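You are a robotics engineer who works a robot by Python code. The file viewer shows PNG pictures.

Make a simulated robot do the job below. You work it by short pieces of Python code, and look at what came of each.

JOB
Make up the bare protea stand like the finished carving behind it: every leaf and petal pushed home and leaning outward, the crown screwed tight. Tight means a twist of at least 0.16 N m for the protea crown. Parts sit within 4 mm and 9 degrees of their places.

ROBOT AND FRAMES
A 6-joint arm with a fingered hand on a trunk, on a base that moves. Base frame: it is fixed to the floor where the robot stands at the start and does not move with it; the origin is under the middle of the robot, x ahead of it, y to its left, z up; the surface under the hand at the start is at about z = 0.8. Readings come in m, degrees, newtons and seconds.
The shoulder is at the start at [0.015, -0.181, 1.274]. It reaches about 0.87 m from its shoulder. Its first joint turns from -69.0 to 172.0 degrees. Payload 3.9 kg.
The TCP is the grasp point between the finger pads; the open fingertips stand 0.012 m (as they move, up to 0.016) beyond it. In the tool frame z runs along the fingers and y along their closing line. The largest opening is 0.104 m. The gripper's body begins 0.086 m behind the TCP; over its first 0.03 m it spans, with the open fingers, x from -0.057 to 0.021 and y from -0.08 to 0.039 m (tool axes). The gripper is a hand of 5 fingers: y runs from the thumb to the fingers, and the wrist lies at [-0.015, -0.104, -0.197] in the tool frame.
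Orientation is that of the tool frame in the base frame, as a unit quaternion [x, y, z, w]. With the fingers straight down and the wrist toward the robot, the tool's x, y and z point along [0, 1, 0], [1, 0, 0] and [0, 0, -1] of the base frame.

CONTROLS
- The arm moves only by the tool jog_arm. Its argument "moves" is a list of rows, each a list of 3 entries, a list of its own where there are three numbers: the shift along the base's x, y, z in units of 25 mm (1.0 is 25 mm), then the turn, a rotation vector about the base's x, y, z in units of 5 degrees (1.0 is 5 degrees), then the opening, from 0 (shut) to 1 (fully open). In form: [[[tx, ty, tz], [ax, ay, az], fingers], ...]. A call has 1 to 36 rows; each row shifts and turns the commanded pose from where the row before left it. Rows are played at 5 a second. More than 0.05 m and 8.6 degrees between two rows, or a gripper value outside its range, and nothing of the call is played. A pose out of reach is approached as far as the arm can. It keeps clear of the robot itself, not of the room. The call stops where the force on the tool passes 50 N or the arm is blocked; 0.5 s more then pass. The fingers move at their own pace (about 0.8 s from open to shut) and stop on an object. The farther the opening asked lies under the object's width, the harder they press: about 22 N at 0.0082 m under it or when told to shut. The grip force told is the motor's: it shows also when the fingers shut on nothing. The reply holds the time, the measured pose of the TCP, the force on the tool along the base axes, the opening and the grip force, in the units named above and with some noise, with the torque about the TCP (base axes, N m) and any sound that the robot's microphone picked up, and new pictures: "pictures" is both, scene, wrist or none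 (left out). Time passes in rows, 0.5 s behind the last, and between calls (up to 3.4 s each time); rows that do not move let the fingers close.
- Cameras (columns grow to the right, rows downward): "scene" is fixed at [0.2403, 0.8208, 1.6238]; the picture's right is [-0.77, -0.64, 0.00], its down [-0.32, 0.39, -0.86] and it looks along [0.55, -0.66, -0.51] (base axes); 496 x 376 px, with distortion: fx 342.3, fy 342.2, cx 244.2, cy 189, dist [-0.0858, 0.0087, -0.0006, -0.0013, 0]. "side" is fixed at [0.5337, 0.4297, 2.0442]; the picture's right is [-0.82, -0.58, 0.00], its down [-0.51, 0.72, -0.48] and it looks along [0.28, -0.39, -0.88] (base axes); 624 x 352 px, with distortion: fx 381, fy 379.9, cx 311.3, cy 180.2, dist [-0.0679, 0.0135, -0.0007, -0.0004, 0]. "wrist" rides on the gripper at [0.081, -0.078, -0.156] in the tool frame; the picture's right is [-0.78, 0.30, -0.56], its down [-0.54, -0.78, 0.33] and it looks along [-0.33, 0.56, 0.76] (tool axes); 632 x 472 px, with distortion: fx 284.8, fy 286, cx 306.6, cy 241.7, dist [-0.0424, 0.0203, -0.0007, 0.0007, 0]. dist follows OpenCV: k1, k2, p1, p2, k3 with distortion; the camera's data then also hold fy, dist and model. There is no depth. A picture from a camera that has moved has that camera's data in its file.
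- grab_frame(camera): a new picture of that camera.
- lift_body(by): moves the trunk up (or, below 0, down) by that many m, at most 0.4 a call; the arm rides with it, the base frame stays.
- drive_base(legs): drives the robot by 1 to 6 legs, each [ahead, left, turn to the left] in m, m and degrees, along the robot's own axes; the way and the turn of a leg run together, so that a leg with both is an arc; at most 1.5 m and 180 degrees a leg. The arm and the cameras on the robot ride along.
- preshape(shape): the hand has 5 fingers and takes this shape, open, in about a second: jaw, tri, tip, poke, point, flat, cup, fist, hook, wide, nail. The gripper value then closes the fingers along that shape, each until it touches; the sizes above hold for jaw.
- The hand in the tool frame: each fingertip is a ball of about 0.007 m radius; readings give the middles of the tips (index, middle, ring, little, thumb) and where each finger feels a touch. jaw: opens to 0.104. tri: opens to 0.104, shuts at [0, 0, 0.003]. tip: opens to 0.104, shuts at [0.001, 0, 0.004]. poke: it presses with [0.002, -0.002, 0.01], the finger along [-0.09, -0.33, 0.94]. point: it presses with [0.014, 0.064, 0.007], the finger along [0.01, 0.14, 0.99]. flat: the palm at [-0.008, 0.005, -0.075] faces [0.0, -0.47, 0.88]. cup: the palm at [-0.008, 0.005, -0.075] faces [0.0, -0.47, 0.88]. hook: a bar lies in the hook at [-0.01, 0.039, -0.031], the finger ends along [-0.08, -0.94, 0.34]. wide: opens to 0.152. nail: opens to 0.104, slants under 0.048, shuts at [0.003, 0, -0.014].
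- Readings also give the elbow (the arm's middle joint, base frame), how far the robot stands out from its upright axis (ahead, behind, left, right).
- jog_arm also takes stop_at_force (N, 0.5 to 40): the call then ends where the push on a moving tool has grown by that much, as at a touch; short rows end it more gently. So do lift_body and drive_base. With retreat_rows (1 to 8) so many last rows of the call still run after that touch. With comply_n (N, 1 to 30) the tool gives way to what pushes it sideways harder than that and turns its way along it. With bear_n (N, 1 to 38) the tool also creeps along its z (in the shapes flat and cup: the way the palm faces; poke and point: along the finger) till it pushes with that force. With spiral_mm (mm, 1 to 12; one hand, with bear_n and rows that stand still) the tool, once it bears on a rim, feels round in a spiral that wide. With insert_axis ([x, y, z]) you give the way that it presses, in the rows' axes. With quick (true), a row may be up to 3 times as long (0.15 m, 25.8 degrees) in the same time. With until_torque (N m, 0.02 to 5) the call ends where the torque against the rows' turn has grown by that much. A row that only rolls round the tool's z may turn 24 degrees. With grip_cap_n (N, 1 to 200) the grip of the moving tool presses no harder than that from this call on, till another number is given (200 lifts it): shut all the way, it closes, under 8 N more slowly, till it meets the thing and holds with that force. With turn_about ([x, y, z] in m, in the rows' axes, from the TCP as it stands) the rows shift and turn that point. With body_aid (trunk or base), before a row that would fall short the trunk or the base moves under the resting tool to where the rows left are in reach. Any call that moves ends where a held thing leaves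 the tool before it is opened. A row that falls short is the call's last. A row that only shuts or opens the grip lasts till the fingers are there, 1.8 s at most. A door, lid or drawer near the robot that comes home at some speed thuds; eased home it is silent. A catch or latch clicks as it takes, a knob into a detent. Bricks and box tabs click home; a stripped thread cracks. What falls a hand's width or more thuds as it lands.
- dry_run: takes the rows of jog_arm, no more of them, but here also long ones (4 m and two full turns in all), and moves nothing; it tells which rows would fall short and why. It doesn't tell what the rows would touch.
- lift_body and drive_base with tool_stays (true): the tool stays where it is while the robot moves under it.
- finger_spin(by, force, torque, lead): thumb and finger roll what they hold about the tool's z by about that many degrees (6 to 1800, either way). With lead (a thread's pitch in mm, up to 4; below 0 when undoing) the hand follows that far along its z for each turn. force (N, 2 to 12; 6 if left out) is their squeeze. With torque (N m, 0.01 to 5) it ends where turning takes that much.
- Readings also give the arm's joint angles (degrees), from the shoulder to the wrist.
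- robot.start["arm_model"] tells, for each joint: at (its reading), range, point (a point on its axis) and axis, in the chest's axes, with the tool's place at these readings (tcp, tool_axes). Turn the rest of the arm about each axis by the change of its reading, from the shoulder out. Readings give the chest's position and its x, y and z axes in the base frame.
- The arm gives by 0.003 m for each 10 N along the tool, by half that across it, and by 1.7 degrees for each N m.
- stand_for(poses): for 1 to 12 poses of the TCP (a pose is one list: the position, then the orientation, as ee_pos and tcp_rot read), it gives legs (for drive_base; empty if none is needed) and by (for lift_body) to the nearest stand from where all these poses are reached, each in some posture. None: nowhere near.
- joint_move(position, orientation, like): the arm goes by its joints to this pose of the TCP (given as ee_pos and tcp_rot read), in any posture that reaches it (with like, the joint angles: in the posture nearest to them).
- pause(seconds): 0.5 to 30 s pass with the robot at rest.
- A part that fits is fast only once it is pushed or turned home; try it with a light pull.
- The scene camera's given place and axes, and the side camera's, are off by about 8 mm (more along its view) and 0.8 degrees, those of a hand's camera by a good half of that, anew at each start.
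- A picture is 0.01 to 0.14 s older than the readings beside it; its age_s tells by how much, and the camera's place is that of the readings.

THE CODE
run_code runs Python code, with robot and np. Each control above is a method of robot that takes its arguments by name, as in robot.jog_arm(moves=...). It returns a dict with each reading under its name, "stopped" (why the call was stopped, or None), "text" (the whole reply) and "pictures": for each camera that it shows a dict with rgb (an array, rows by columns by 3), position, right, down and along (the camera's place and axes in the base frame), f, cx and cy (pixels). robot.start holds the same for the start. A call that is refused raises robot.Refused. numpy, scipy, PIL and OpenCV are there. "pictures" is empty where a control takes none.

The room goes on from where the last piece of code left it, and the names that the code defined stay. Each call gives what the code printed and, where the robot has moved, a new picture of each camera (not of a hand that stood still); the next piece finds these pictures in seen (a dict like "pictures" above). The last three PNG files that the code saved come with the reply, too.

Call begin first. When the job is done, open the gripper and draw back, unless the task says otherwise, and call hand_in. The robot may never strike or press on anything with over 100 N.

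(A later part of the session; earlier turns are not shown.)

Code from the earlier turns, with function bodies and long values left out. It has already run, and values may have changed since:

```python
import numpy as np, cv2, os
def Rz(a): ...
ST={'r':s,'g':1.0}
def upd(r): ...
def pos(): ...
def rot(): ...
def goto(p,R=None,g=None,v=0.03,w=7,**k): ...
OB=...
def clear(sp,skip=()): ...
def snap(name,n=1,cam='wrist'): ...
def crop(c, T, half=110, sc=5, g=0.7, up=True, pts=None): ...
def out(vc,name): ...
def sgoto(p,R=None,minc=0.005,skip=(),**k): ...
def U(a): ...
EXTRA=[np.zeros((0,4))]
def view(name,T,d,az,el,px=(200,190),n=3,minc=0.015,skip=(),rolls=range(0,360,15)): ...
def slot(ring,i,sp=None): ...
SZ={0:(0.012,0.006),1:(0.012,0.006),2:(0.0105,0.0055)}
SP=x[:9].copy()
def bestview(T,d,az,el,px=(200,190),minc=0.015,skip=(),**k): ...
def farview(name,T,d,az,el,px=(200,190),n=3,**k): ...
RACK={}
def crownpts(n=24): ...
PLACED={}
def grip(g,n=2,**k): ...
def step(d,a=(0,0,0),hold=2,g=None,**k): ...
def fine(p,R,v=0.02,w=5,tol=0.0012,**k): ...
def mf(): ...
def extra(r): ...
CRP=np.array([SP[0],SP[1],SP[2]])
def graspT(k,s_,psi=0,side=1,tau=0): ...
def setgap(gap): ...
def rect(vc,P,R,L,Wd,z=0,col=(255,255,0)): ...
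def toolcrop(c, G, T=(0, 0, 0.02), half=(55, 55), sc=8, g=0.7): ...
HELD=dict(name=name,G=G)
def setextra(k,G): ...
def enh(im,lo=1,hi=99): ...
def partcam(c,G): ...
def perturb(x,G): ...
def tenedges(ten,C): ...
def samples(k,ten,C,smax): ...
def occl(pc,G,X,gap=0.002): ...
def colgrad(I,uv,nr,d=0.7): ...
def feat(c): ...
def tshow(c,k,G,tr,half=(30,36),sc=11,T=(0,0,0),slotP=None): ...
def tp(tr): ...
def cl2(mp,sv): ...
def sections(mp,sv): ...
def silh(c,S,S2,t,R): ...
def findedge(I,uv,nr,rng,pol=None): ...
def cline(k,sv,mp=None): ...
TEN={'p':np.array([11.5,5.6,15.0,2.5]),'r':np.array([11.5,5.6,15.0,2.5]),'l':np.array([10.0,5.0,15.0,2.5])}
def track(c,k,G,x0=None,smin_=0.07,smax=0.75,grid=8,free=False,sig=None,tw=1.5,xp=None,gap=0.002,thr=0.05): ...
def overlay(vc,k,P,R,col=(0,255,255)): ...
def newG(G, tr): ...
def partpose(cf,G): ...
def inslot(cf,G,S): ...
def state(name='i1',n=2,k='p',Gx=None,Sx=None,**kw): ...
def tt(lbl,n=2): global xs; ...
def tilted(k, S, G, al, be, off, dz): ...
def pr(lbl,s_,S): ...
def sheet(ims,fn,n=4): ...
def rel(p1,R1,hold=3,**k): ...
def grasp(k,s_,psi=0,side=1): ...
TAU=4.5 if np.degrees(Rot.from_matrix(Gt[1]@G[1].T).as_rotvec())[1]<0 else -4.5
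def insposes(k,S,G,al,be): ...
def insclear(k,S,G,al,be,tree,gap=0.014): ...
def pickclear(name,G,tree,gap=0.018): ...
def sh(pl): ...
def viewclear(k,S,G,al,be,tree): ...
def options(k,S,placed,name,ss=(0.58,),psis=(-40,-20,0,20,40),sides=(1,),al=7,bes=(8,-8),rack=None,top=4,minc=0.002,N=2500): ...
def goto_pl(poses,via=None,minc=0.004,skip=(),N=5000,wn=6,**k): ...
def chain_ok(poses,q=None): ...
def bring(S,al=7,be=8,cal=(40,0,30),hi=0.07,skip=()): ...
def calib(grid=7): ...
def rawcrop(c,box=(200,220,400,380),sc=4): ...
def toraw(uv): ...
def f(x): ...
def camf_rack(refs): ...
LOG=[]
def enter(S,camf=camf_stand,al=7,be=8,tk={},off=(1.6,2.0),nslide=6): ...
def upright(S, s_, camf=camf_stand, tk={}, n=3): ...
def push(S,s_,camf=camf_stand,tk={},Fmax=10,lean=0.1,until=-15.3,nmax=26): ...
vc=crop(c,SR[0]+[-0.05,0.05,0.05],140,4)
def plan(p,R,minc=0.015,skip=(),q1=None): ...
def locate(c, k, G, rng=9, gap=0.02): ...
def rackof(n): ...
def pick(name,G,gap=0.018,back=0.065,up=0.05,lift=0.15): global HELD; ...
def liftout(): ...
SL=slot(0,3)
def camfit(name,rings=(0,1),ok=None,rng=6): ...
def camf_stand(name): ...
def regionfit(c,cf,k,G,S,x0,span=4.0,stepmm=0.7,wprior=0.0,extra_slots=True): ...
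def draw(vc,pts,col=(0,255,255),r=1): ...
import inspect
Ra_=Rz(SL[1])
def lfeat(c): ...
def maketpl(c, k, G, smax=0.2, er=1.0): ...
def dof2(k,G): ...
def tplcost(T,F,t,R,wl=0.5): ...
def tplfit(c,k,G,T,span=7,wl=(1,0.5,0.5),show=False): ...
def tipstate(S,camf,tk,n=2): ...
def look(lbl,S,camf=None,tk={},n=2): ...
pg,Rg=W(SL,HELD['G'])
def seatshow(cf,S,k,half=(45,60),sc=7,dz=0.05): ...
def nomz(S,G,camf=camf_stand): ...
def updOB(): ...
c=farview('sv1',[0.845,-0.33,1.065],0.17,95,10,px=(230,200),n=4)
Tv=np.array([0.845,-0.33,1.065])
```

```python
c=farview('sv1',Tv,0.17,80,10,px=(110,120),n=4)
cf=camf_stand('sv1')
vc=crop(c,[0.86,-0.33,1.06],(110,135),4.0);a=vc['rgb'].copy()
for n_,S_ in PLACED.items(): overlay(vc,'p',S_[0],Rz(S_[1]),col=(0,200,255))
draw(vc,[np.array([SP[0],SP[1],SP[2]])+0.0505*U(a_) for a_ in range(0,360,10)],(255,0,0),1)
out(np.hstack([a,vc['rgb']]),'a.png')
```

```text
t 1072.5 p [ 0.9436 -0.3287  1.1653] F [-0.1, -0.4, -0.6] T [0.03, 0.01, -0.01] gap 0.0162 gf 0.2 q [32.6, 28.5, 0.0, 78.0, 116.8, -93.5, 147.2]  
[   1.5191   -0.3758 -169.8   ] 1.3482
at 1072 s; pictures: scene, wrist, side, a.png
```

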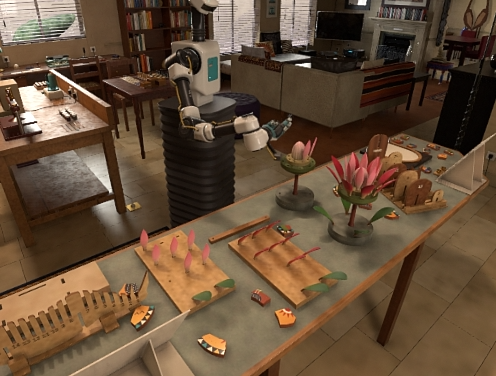

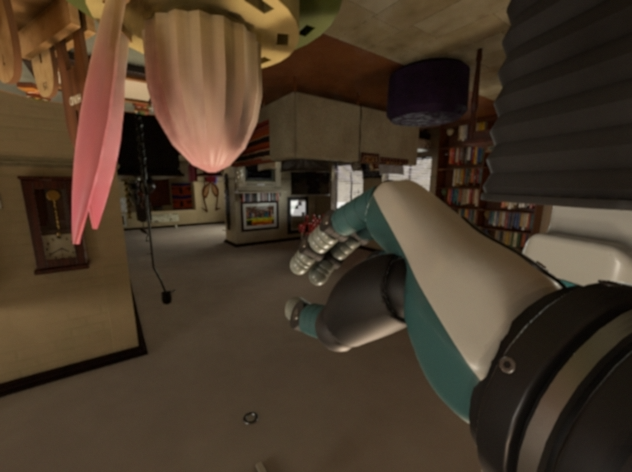

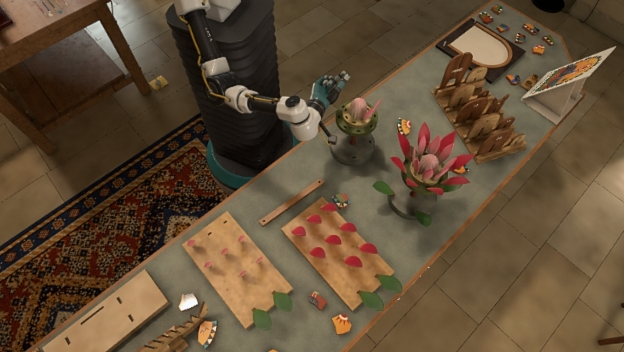

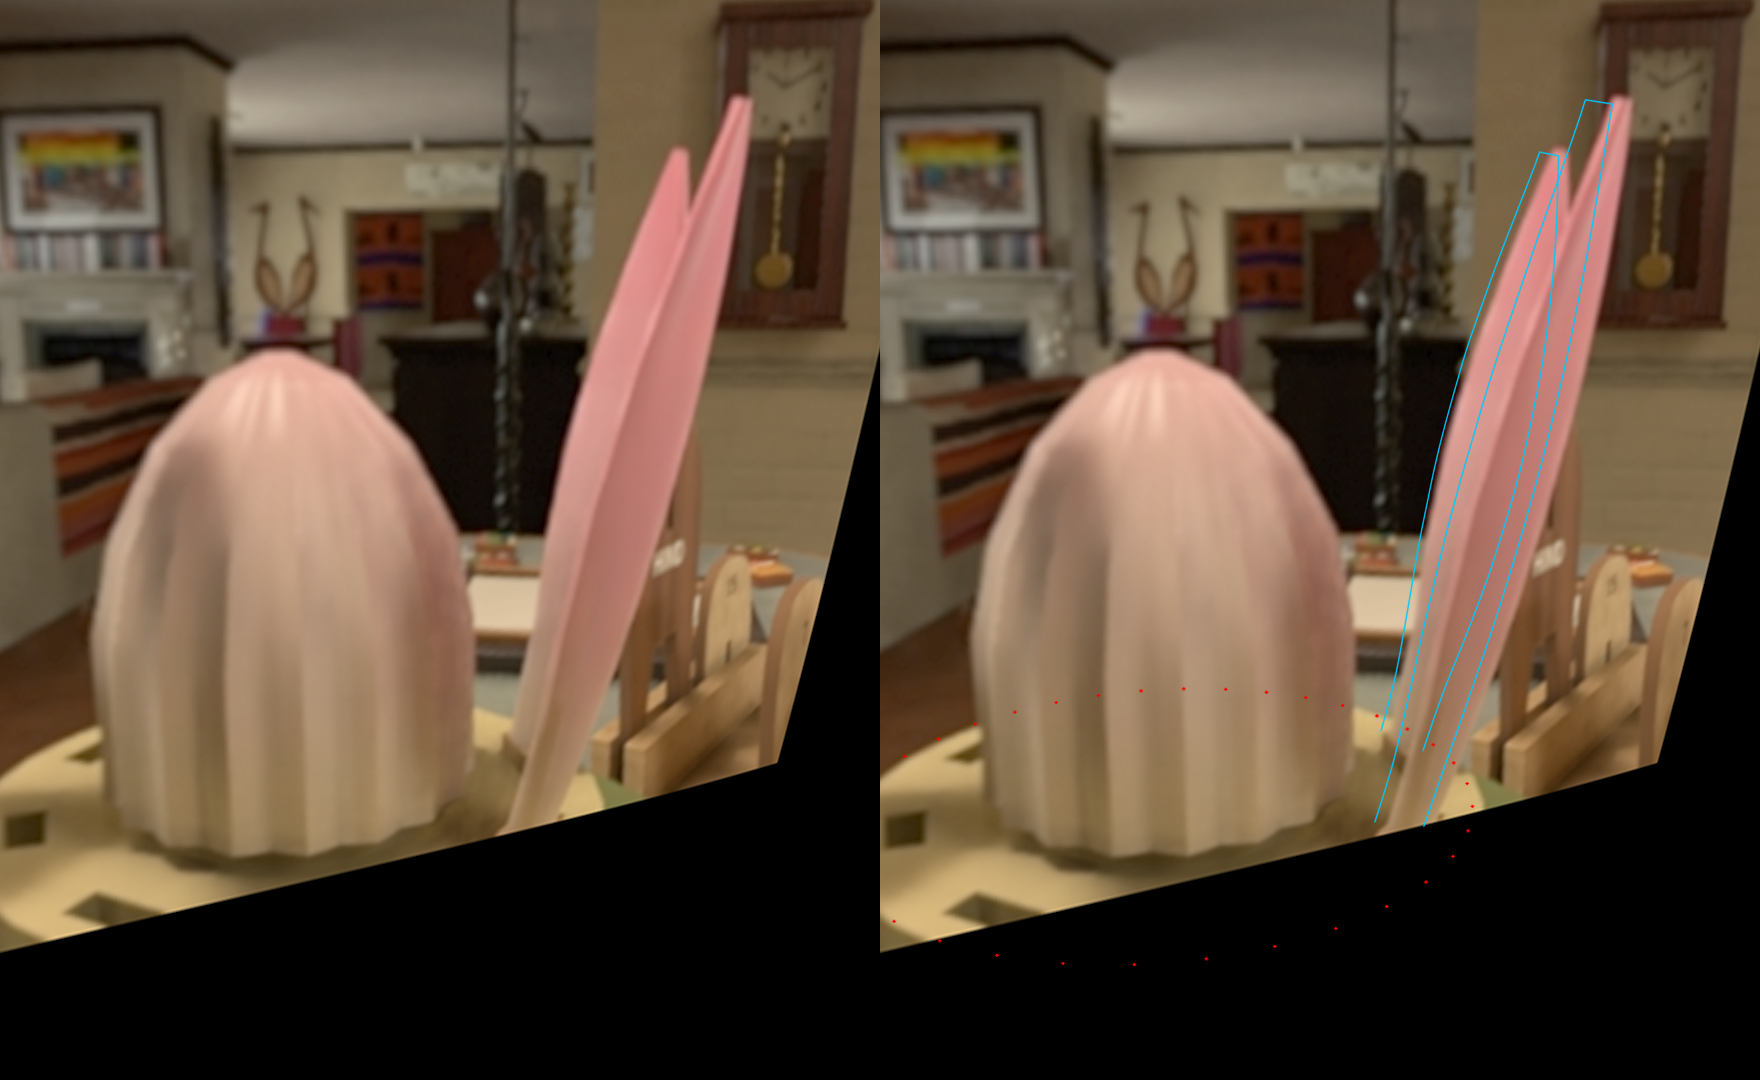

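```python
Tm=np.array([0.592,-0.273,1.07])
for d_,az_,el_,px_ in [(0.22,40,8,(170,170)),(0.24,30,8,(170,170)),(0.24,50,8,(170,170)),(0.28,30,8,(170,170))]:
    bv=bestview(Tm,d_,az_,el_,px_);print(d_,az_,el_,px_,None if bv is None else (np.round([bv[0][k_] for k_ in 'xyhzS'],2),bv[3]))
    if bv is not None: break
c=farview('sv2',Tm,d_,az_,el_,px=px_,n=4)
vc=crop(c,Tm,(130,110),3.6);a=vc['rgb'].copy();dm=np.array([0.592-SP[0],-0.273-SP[1],0])
for i in range(8): S_=slot(0,i);overlay(vc,'p',S_[0]+dm,Rz(S_[1]),col=(0,200,255))
draw(vc,[np.array([0.592,-0.273,SP[2]])+0.0505*U(a_) for a_ in range(0,360,10)],(255,255,0),1)
draw(vc,[np.array([0.592,-0.273,(crownpts(24)+CRP)[:,2].max()])],(0,255,0),2)
out(np.hstack([a,vc['rgb']]),'a.png')
```

```text
0.22 40 8 (170, 170) (array([  1.39,  -0.41, 190.2 ,   1.34,  19.5 ]), 240)
t 1094.1 p [ 0.6092 -0.225   1.1835] F [-0.4, -0.7, 0.7] T [0.0, 0.06, 0.02] gap 0.0162 gf 0.1 q [39.2, 29.9, 0.0, 74.4, 91.4, -46.2, -141.6]  
[   1.3906   -0.4055 -169.3   ] 1.3487
at 1094 s; pictures: scene, wrist, side, a.png
```

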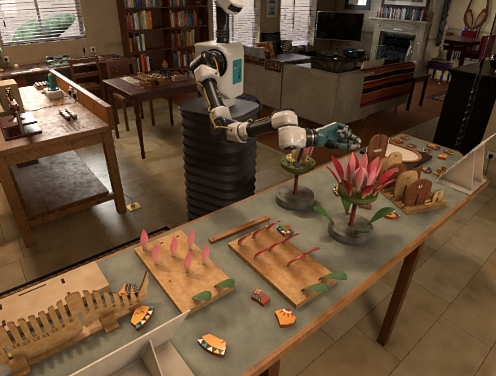

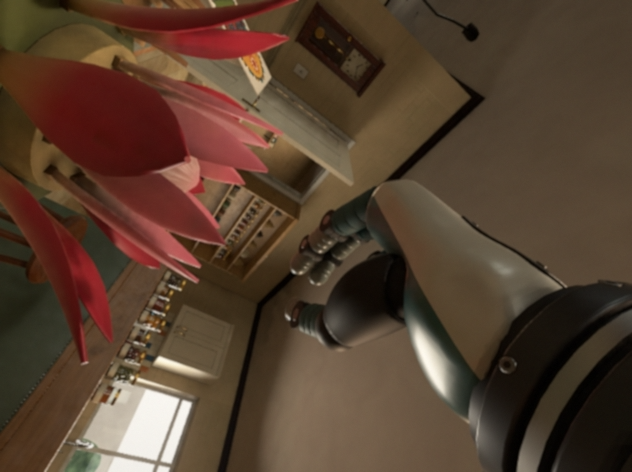

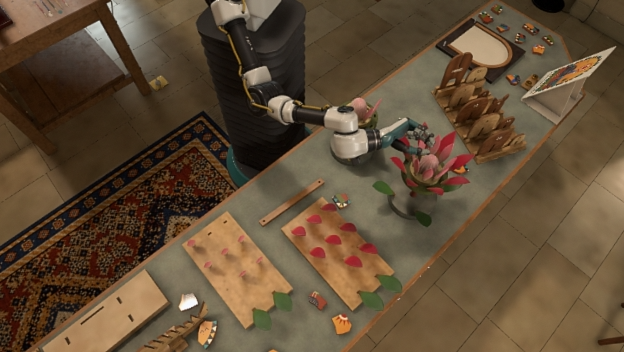

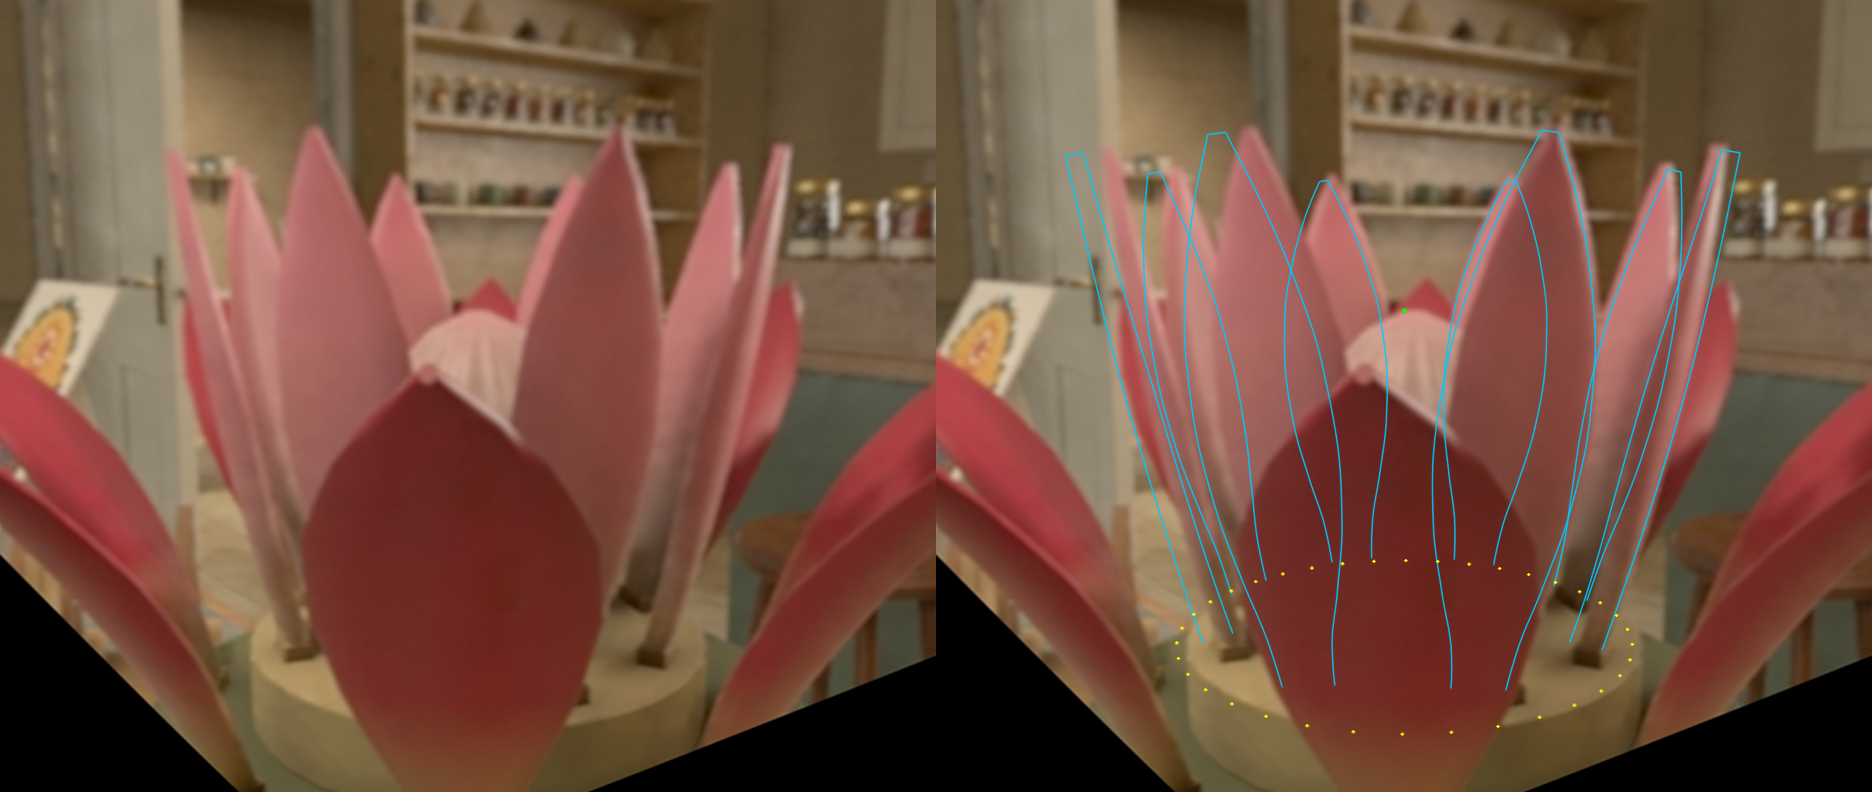

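```python
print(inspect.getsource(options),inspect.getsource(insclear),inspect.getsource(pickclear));print(list(RACK))
def calib(grid=7):
    k,G=HELD['k'],HELD['G'];upd(robot.pause(seconds=1));c=snap('cal',4)
    tr=track(c,k,G,grid=grid,tw=2.0,sig=np.array([1.0,1.0,0.7,2.5,4,1.2]));print('cal',end=' ');tp(tr)
    G2=newG(G,tr);HELD.update(Gc=G2,tpl=maketpl(c,k,G2),cal=tr);return tshow(c,k,G,tr,half=(30,40),sc=8,T=G[0]*0.1)
def enter(S,camf=None,al=7,be=8,off=(1.4,1.5),nfeel=26,first=True):
    k,G=HELD['k'],HELD['Gc'];Ra=Rz(S[1]);HELD['S']=S;LOG.clear();sg=np.array([np.sign(al),np.sign(be)]);tg=np.array(off)*sg;L=lambda l:look(l,S,camf)
    if first: fine(*tilted(k,S,G,al,be,tg,18),stop_at_force=3);fine(*tilted(k,S,G,al,be,tg,4),stop_at_force=2,v=0.005)
    for i in range(6):
        s_=L('above');e=tg-s_['tip'][:2];dz=s_['tip'][2]-2.8
        if s_['tr']['conf']<0.45 or np.abs(e).max()>8: raise RuntimeError('bad look')
        if np.abs(e).max()<0.7 and dz<1.0: break
        step(Ra@np.r_[e*0.8,-dz*0.8 if np.abs(e).max()<3 else 0],hold=3)
    cmd=np.zeros(2)
    for i in range(nfeel):
        F=s_['F'][2]
        if s_['tip'][2]<-3.0 and F<0.7: s_['ok']=True;return s_
        if F<0.55: d=np.r_[-0.06*sg[0],0,-0.65]
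        else: d=np.r_[-0.6*sg[0],-0.5*sg[1],min(0.3+0.25*F,0.9)]
        cmd+=d[:2]
        if abs(cmd[0])>4.5: break
        step(Ra@d,hold=5);s_=L('feel')
    s_['ok']=False;return s_
def push(S,s_,camf=None,Fmax=8,lean=0.0,nmax=18,cap=14):
    Ra=Rz(S[1]);L=lambda l:look(l,S,camf);hard=False
    for i in range(nmax):
        F=s_['F'];lat=np.clip((F[:2]-[lean*F[2],0])*0.5,-1,1) if np.abs(F[:2]).max()>0.7 else np.zeros(2);z=s_['nom'][2]
        if not hard and (z<-9 or F[2]>2.5): grip(0,2,grip_cap_n=cap);hard=True
        step(Ra@np.r_[lat,-2.5 if (F[2]<1 and z>-13) else -1.3],hold=3);s_=L('push')
        if s_['F'][2]>Fmax or s_['nom'][2]<-20: break
    return s_
def release(S,back=0.075,gap=0.016):
    F=mf()[2];step((0,0,min(max(F-1.5,0)*0.55,5)),hold=2);grip(setgap(gap),3)
    PLACED[HELD['name']]=S;EXTRA[0]=np.zeros((0,4));updOB()
    goto(pos()-back*rot()[:,2],v=0.012,stop_at_force=2.5);assert not ST['r']['stopped']
    step((0,0,0),hold=2);snap('chk',3);cf=camf_stand('chk');return seatshow(cf,S,HELD['k'],half=(45,60),sc=5)
TEN['r'][2]=TEN['l'][2]=16.3
o=options('p',slot(0,2),PLACED,'p2',(0.54,0.6),(-20,0,20),(1,))
for x_ in o[:6]: print(x_)
```

```text
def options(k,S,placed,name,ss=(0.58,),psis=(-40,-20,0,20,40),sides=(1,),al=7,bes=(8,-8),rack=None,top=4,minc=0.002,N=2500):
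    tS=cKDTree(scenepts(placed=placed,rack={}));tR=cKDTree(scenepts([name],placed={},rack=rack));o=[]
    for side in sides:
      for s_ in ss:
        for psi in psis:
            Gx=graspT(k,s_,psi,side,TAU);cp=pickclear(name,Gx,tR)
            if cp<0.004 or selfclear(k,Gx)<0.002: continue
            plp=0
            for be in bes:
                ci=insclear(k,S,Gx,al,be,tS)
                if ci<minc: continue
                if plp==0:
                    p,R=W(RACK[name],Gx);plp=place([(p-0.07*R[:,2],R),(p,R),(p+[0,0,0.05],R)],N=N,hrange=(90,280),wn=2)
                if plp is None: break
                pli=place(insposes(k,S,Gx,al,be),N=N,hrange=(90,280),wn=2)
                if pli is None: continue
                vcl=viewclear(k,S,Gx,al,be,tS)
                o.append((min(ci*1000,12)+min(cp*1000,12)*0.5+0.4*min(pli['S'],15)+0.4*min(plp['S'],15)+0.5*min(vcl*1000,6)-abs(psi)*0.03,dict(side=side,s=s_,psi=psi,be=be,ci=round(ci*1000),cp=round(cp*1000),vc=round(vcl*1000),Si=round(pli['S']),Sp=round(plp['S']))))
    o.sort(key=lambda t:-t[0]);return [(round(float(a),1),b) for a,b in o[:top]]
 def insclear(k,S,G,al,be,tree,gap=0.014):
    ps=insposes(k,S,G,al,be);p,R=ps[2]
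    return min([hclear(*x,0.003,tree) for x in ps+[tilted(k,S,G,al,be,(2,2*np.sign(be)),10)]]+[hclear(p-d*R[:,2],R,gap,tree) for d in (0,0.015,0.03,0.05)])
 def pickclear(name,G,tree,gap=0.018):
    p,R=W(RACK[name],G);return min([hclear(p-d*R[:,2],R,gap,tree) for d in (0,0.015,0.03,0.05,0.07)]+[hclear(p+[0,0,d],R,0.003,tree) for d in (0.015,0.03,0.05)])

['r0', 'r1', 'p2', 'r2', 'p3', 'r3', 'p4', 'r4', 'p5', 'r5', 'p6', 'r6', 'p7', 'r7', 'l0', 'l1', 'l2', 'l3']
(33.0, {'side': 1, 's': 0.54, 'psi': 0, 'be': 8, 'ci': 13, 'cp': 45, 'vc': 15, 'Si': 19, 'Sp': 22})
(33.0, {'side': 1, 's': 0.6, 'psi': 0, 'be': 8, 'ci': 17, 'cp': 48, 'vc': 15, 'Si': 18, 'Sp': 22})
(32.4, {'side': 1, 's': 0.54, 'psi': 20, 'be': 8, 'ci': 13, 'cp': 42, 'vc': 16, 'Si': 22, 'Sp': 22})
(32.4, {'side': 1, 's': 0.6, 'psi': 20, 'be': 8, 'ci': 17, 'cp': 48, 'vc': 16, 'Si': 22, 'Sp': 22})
at 1094 s; pictures: none, as the robot has not moved
```

```python
sgoto(pos()+[0.03,0.03,0.09],minc=0.01)
Gx=graspT('p',0.54,0,1,TAU);SL=slot(0,2)
ims=pick('p2',Gx);liftout();sheet(ims,'a.png',3)
```

```text
base [   1.6048   -0.1662 -178.8   ] 1.35 S 22.0
pre 0.11 x [-3.1  1.3  0.   0.   0.2 -1. ] tip [-3.49  1.79  0.1 ] ten [11.5  5.8 16.3  2.5] 49 0 0.12
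at x [-1.5  0.5 -0.  -0.1  0.2  0.1] tip [-1.81  0.38  0.05] ten [11.5  5.8 16.3  2.5] 33 0 0.18
grip 7.7 [ 1.15 -0.3   0.25] [[0.0068, 0.0033, 0.0031], [-0.0078, 0.0034, 0.0025], None, None, [0.0004, -0.002, 0.0025]]
out [[0.0058, 0.003, 0.0029], [-0.0077, 0.0032, 0.0016], None, None, [-0.0002, -0.0023, 0.0019]]
lifted x [-0.1  0.  -0.  -0.8  1.   0.7] tip [-1.39 -1.2   0.24] ten [11.5  5.8 16.3  2.5] 35 0 0.19
up [[0.0066, 0.0037, 0.0032], [-0.0085, 0.0036, 0.0028], None, None, [-0.0002, -0.0019, 0.0022]]
at 1125 s; pictures: scene, wrist, side, a.png
```

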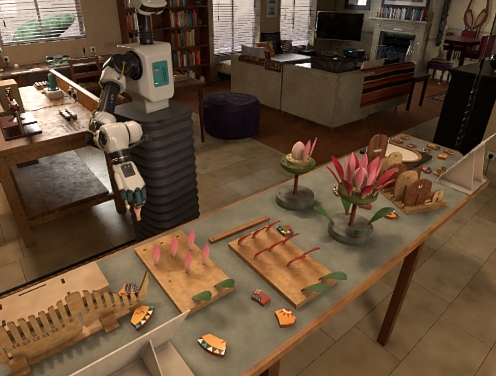

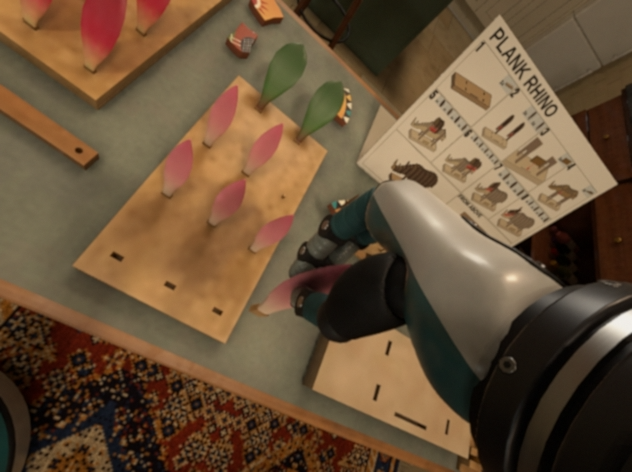

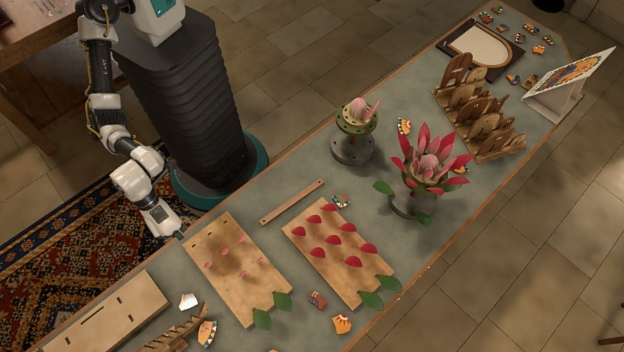

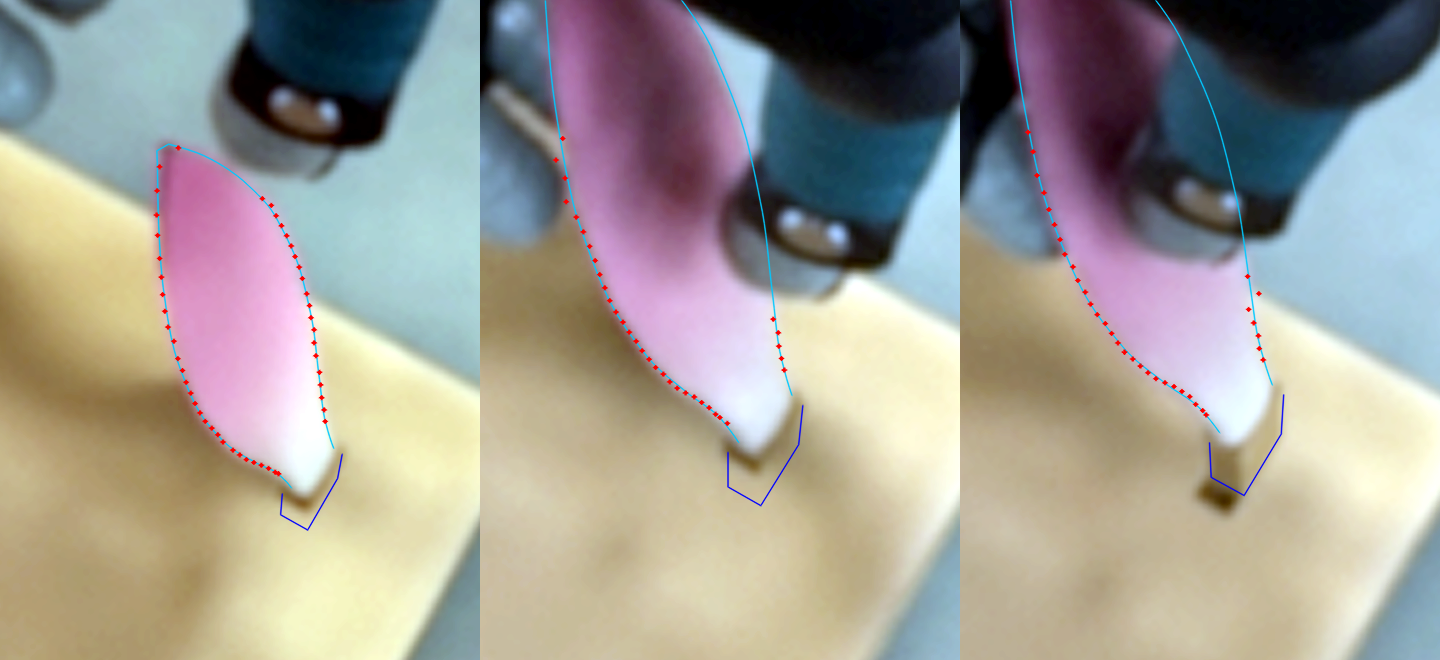

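```python
im=bring(SL,7,8);out(im,'a.png')
```

```text
base [   1.4527   -0.8121 -179.    ] 1.344 S 18.5
margin 20.080480283794984
cal x [-0.6  1.3 -0.2 -1.   0.3 -1.5] tip [-0.92  0.36 -0.15] ten [11.5  5.8 16.3  2.5] 36 19 0.15
at 1140 s; pictures: scene, wrist, side, a.png
```

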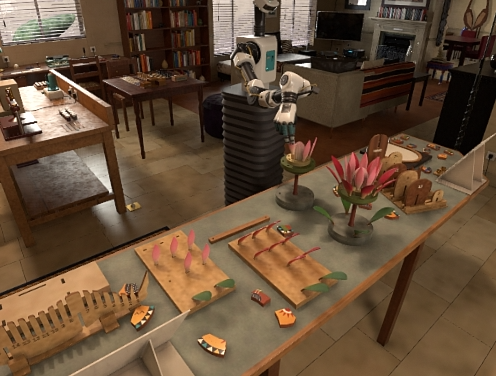

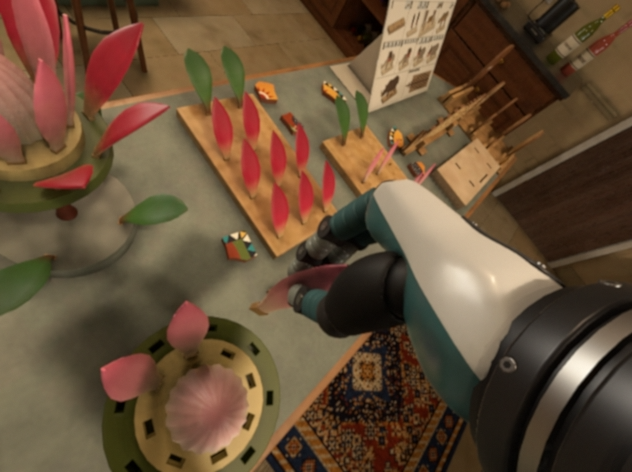

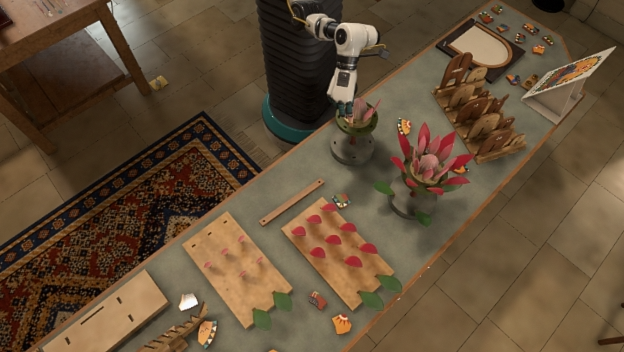

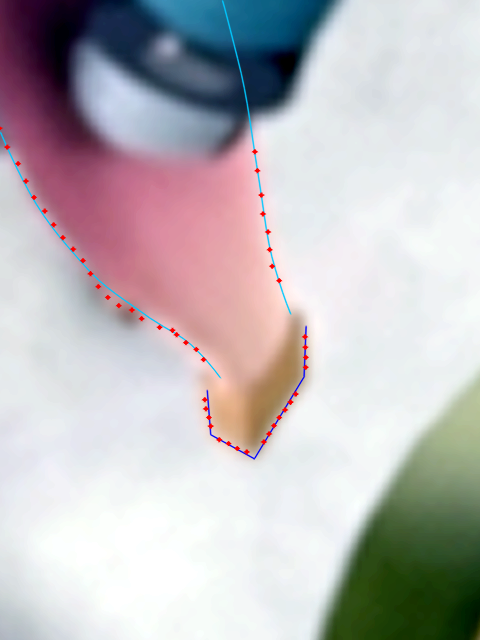

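```python
s1=enter(SL,None,7,8);print(s1['ok']);sheet(LOG[-1::-2][::-1][-7:],'a.png',7)
```

```text
above nom [0.6 1.6 5.9] tip [1.  1.3 5.8] d [ 0.4 -0.4] ang [ 7.9 -7.2  0.9] F [ 0.15  0.18 -0.2 ] cc 0.75 6 
above nom [1.7 1.4 4.7] tip [1.9 0.7 4.6] d [ 0.1 -0.7] ang [ 7.6 -7.1  1. ] F [ 0.19 -0.08 -0.41] cc 0.73 6 
above nom [1.2 1.5 3.8] tip [1.4 0.8 3.7] d [ 0.2 -0.7] ang [ 7.7 -7.1  1. ] F [-0.23  0.27  0.02] cc 0.71 6 
feel nom [0.3 1.7 2.4] tip [1.  1.5 2.3] d [ 0.7 -0.2] ang [ 8.1 -7.5  0.9] F [-0.1   0.17 -0.13] cc 0.69 6 
feel nom [-0.   1.8  1.4] tip [1.  1.4 1.2] d [ 1.  -0.4] ang [ 7.9 -7.6  0.9] F [0.21 0.01 0.  ] cc 0.7 6 
feel nom [-0.   1.7  1.3] tip [1.  1.3 1.2] d [ 1.  -0.5] ang [ 7.8 -7.6  0.9] F [ 0.24 -0.08  0.41] cc 0.69 6 
feel nom [-0.4  1.8  0. ] tip [ 1.3  0.1 -0.4] d [ 1.6 -1.8] ang [ 6.8 -8.   1.1] F [ 0.04 -0.12 -0.14] cc 0.65 6 
feel nom [ 0.2  2.4 -0.8] tip [ 1.4  1.3 -1. ] d [ 1.1 -1.1] ang [ 7.4 -7.8  1.1] F [-0.07 -0.2  -0.1 ] cc 0.71 6 
feel nom [ 0.7  2.9 -1.9] tip [ 1.5  0.4 -2.3] d [ 0.7 -2.5] ang [ 6.4 -7.5  1.2] F [-0.07 -0.28  0.08] cc 0.75 6 
feel nom [ 0.8  2.8 -1.9] tip [ 1.6  0.2 -2.4] d [ 0.7 -2.7] ang [ 6.3 -7.6  1.2] F [ 0.16 -0.35 -0.27] cc 0.74 6 
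feel nom [ 0.5  2.8 -3.3] tip [ 1.6  0.3 -3.8] d [ 1.  -2.5] ang [ 6.4 -7.7  1.1] F [ 0.18 -0.22  0.28] cc 0.68 6 
True
at 1159 s; pictures: scene, wrist, side, a.png
```

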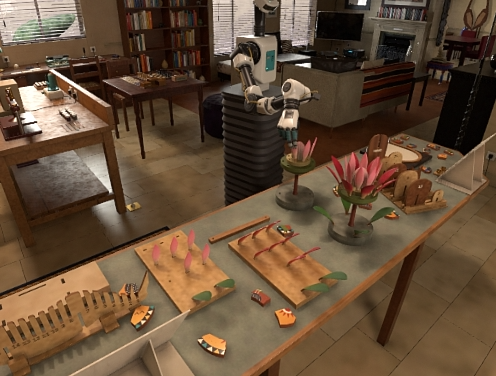

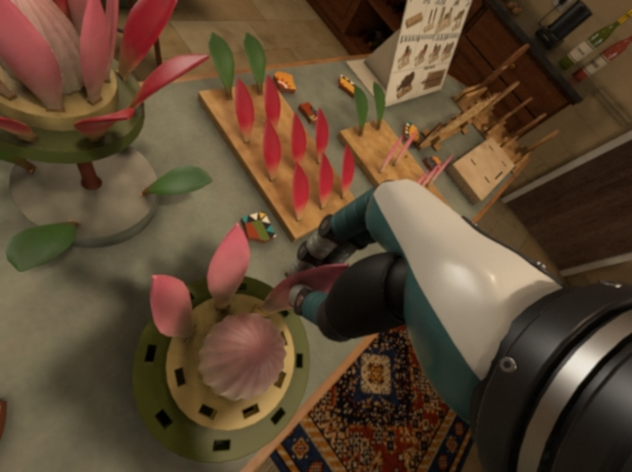

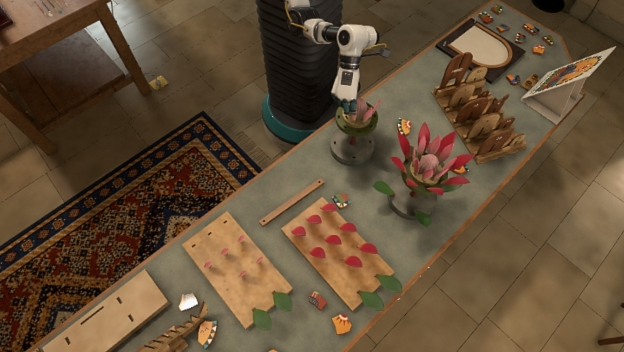

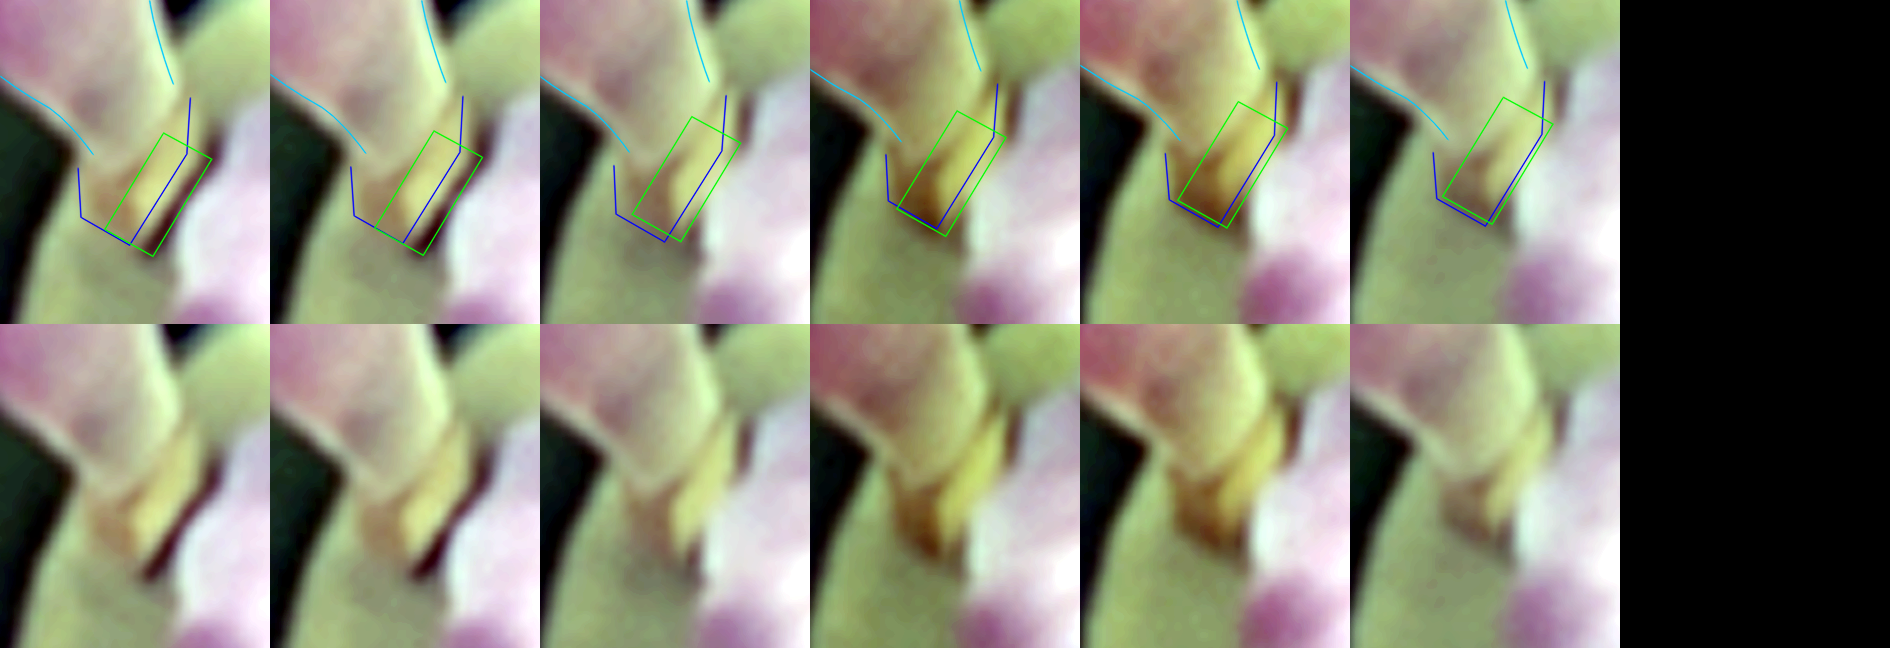

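```python
LOG.clear();s1=upright(SL,s1,camf_stand);s1=push(SL,s1,None,Fmax=8,cap=14)
Ra_=Rz(SL[1]);grip(0,2,grip_cap_n=22)
for i in range(8):
    step((0,0,-1.2),hold=3);F=Ra_.T@mf();z_=nomz(SL,HELD['Gc']);print('push',np.round(F,1),np.round(z_,1),extra(ST['r']) or '')
    if F[2]>16 or z_[2]<-5: break
z0=z_[2]
for i in range(16):
    step((0,0,2.0 if F[2]>4 else 1.0),hold=3);F=Ra_.T@mf();z_=nomz(SL,HELD['Gc']);print('pull',np.round(F,1),np.round(z_,1),extra(ST['r']) or '')
    if F[2]<-2 or z_[2]>z0+4.5: break
```

```text
upright nom [ 0.1  1.9 -4.4] tip [ 1.  -5.1 -4.9] d [ 0.8 -7.1] ang [ 0.3 -5.5  1.2] F [0.05 0.04 0.18] cc 0.73 4 
upright nom [ 0.9  0.8 -6.4] tip [ 0.4  0.2 -6.4] d [-0.5 -0.6] ang [ 2.4 -1.7  0.4] F [-0.1  -0.15 -0.39] cc 0.77 3 
upright nom [-0.2  1.1 -5.7] tip [-0.2 -3.1 -5.7] d [-0.1 -4.2] ang [-3.1  0.   0.5] F [ 0.32  0.33 -0.41] cc 0.85 3 
push nom [ 1.4  1.2 -7.8] tip [-0.1 -2.9 -7.4] d [-1.5 -4.1] ang [-3.   1.   0.5] F [ 0.3  -0.3   0.29] cc 0.88 3 
push nom [  0.2   1.  -10.1] tip [  0.   -3.8 -10. ] d [-0.2 -4.8] ang [-3.5  0.1  0.6] F [ 0.06 -0.12  0.24] cc 0.86 3 
push nom [  0.4   0.6 -12.1] tip [  0.1  -4.5 -12. ] d [-0.2 -5.1] ang [-3.5  0.2  0.6] F [ 0.19 -0.09  0.68] cc 0.85 3 
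push nom [ -0.7   1.6 -13.9] tip [  0.6  -5.3 -14. ] d [ 1.2 -6.9] ang [-5.  -0.9  0.9] F [0.36 0.31 0.94] cc 0.82 3 
push nom [ -0.5   1.5 -14.2] tip [  0.6  -5.3 -14.2] d [ 1.1 -6.7] ang [-4.9 -0.8  0.9] F [0.75 0.04 2.22] cc 0.83 3 
push nom [  0.4   1.9 -15.5] tip [  0.5  -5.4 -15.3] d [ 0.1 -7.3] ang [-5.  -0.2  0.9] F [-0.26 -0.13  5.05] cc 0.85 3 
push nom [  0.7   1.5 -15.7] tip [  0.5  -5.2 -15.5] d [-0.2 -6.6] ang [-4.6  0.   0.8] F [-0.66 -0.08  6.84] cc 0.85 3 
push nom [  0.6   1.2 -15.6] tip [  0.5  -5.3 -15.5] d [-0.1 -6.5] ang [-4.4 -0.1  0.9] F [0.4  0.61 8.75] cc 0.86 3 
push [-0.3  0.2 10. ] [0.5 1.4 0.3] 
push [-2.7  0.  11.4] [0.8 1.4 0.2] 
push [-1.8 -0.5 12.5] [ 0.6  1.4 -0.2] 
push [-2.  -0.3 15.5] [ 0.6  1.7 -0.2] 
push [-1.9 -1.  16.9] [ 0.6  1.9 -0.4] 
pull [-1.9 -1.  13.9] [ 0.5  1.8 -0.1] 
pull [-2.2  0.5 10.1] [0.2 1.8 0.2] 
pull [-1.9  0.4  7.7] [0.1 1.7 0.3] 
pull [-1.   0.1  4.9] [-0.1  1.9  0.9] 
pull [-0.5  0.5  3.4] [-0.3  1.6  1. ] 
pull [-0.6  0.8  1.5] [-0.4  1.2  1.2] 
pull [-1.1  0.7 -1. ] [-0.5  0.5  1.3] 
pull [-0.6  0.3 -2. ] [-0.4  0.8  2.6] 
pull [-1.5  0.2 -1.9] [0.2 1.  3.3] 
pull [-1.3  0.  -3. ] [0.9 1.2 3.6]
at 1184 s; pictures: scene, wrist, side
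```

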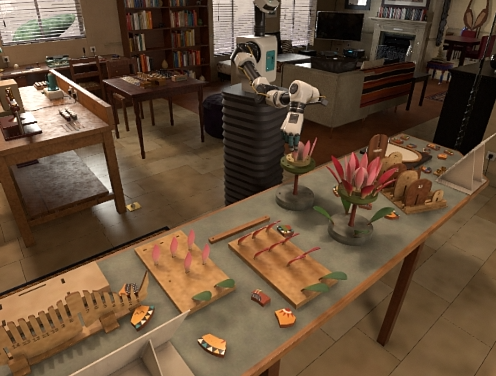

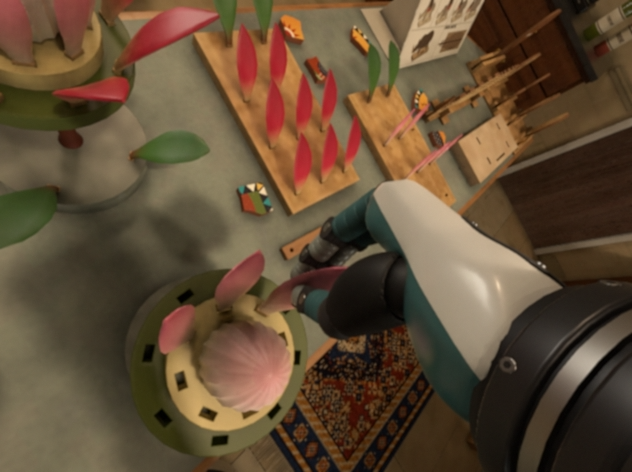

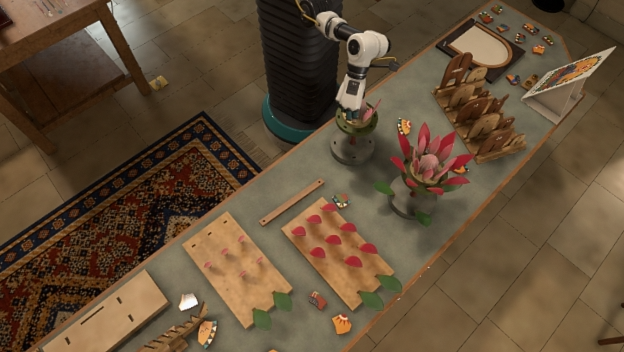

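```python
for i in range(6):
    step(Ra_@np.r_[np.clip(F[:2]*0.7,-1,1),0.3],hold=6);F=Ra_.T@mf();z_=nomz(SL,HELD['Gc']);print('relax',np.round(F,1),np.round(z_,1),extra(ST['r']) or '')
cf=camf_stand('nz');vc=crop(cf,SL[0]+[0,0,0.01],(25,30),12);rect(vc,SL[0],SL[1],*SZ[0],col=(0,255,0));overlay(vc,'p',SL[0],Rz(SL[1]),col=(0,200,255));out(vc['rgb'],'a.png')
```

```text
relax [-0.1  0.1  0. ] [0.1 0.8 5.5] 
relax [ 0.6 -0.1  0.5] [-0.   1.1  5.4] 
relax [ 0.1 -0.2 -0.1] [-0.5  1.8  6.3] 
relax [-0.2 -0.3 -1.2] [-0.1  1.1  6.8] 
relax [-0.1 -0.1 -0.5] [-0.2  1.1  7. ] 
relax [ 0.  -0.5 -0.1] [-0.2  0.9  6.9] 
Traceback (most recent call last):
  File "code119", line 3, in <module>
    cf=camf_stand('nz');vc=crop(cf,SL[0]+[0,0,0.01],(25,30),12);rect(vc,SL[0],SL[1],*SZ[0],col=(0,255,0));overlay(vc,'p',SL[0],Rz(SL[1]),col=(0,200,255));out(vc['rgb'],'a.png')
                                                                ~~~~^^^^^^^^^^^^^^^^^^^^^^^^^^^^^^^^^^^^^
  File "code64", line 7, in rect
    X=np.array([[sx*Wd/2,sy*L/2,z] for sx,sy in ((1,1),(1,-1),(-1,-1),(-1,1))])@R.T+P
      ~~~~~~~~~~~~~~~~~~~~~~~~~~~~~~~~~~~~~~~~~~~~~~~~~~~~~~~~~~~~~~~~~~~~~~~~~^~~~
ValueError: matmul: Input operand 1 does not have enough dimensions (has 0, gufunc core with signature (n?,k),(k,m?)->(n?,m?) requires 1)
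at 1195 s; pictures: scene, wrist, side
```

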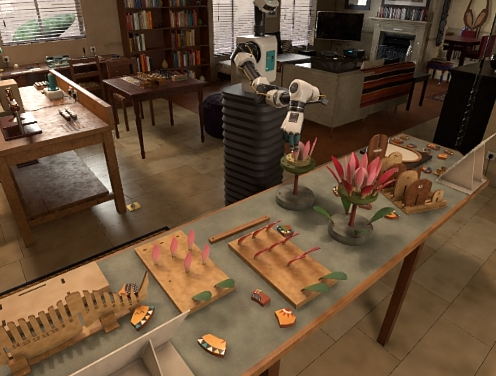

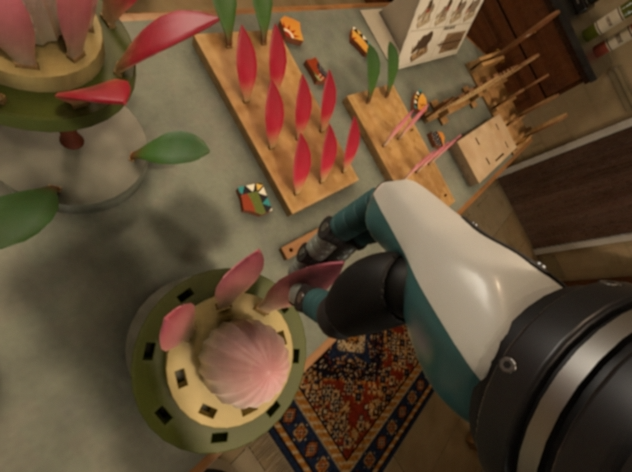

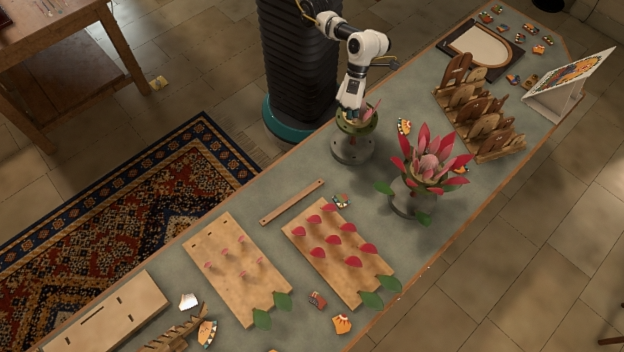

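```python
grip(0,2,grip_cap_n=14);LOG.clear();s1=look('x',SL);s1=push(SL,s1,None,Fmax=8,cap=14)
out(release(SL),'a.png')
```

```text
x nom [-0.4  0.9 -9.1] tip [ 0.  -3.3 -9.2] d [ 0.4 -4.2] ang [-2.9 -0.4  0.3] F [-0.55 -0.31  0.34] cc 0.84 3 
push nom [ 0.2  0.4 -9.8] tip [ 0.1 -3.4 -9.8] d [-0.  -3.7] ang [-2.7 -0.   0.3] F [-0.12  0.19  2.54] cc 0.84 3 
push nom [  0.3   0.3 -11.7] tip [  0.   -3.6 -11.6] d [-0.2 -3.9] ang [-2.8  0.1  0.4] F [-0.21 -0.39  3.09] cc 0.85 3 
push nom [ -1.    0.8 -13.7] tip [  0.5  -4.6 -13.9] d [ 1.4 -5.4] ang [-3.9 -1.1  0.6] F [ 0.01 -0.41  2.3 ] cc 0.81 3 
push nom [ -1.1   0.3 -15.1] tip [  0.6  -5.2 -15.4] d [ 1.7 -5.6] ang [-3.9 -1.3  0.6] F [-0.01 -0.47  3.  ] cc 0.8 3 
push nom [ -0.7   0.3 -15.4] tip [  0.6  -5.4 -15.6] d [ 1.3 -5.7] ang [-3.9 -1.1  0.6] F [ 0.82 -0.49  5.17] cc 0.81 3 
push nom [  0.4   0.1 -15.6] tip [  0.5  -4.9 -15.6] d [ 0.2 -5. ] ang [-3.5 -0.1  0.4] F [ 0.18 -0.58  6.81] cc 0.85 3 
push nom [  0.3   0.1 -15.7] tip [  0.5  -4.9 -15.7] d [ 0.2 -5. ] ang [-3.4 -0.2  0.4] F [-0.58 -0.73  7.46] cc 0.84 3 
push nom [  0.6  -0.1 -15.6] tip [  0.7  -4.9 -15.5] d [ 0.1 -4.8] ang [-3.3 -0.2  0.5] F [-0.53 -0.52  9.71] cc 0.82 3
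at 1211 s; pictures: scene, wrist, side, a.png
```

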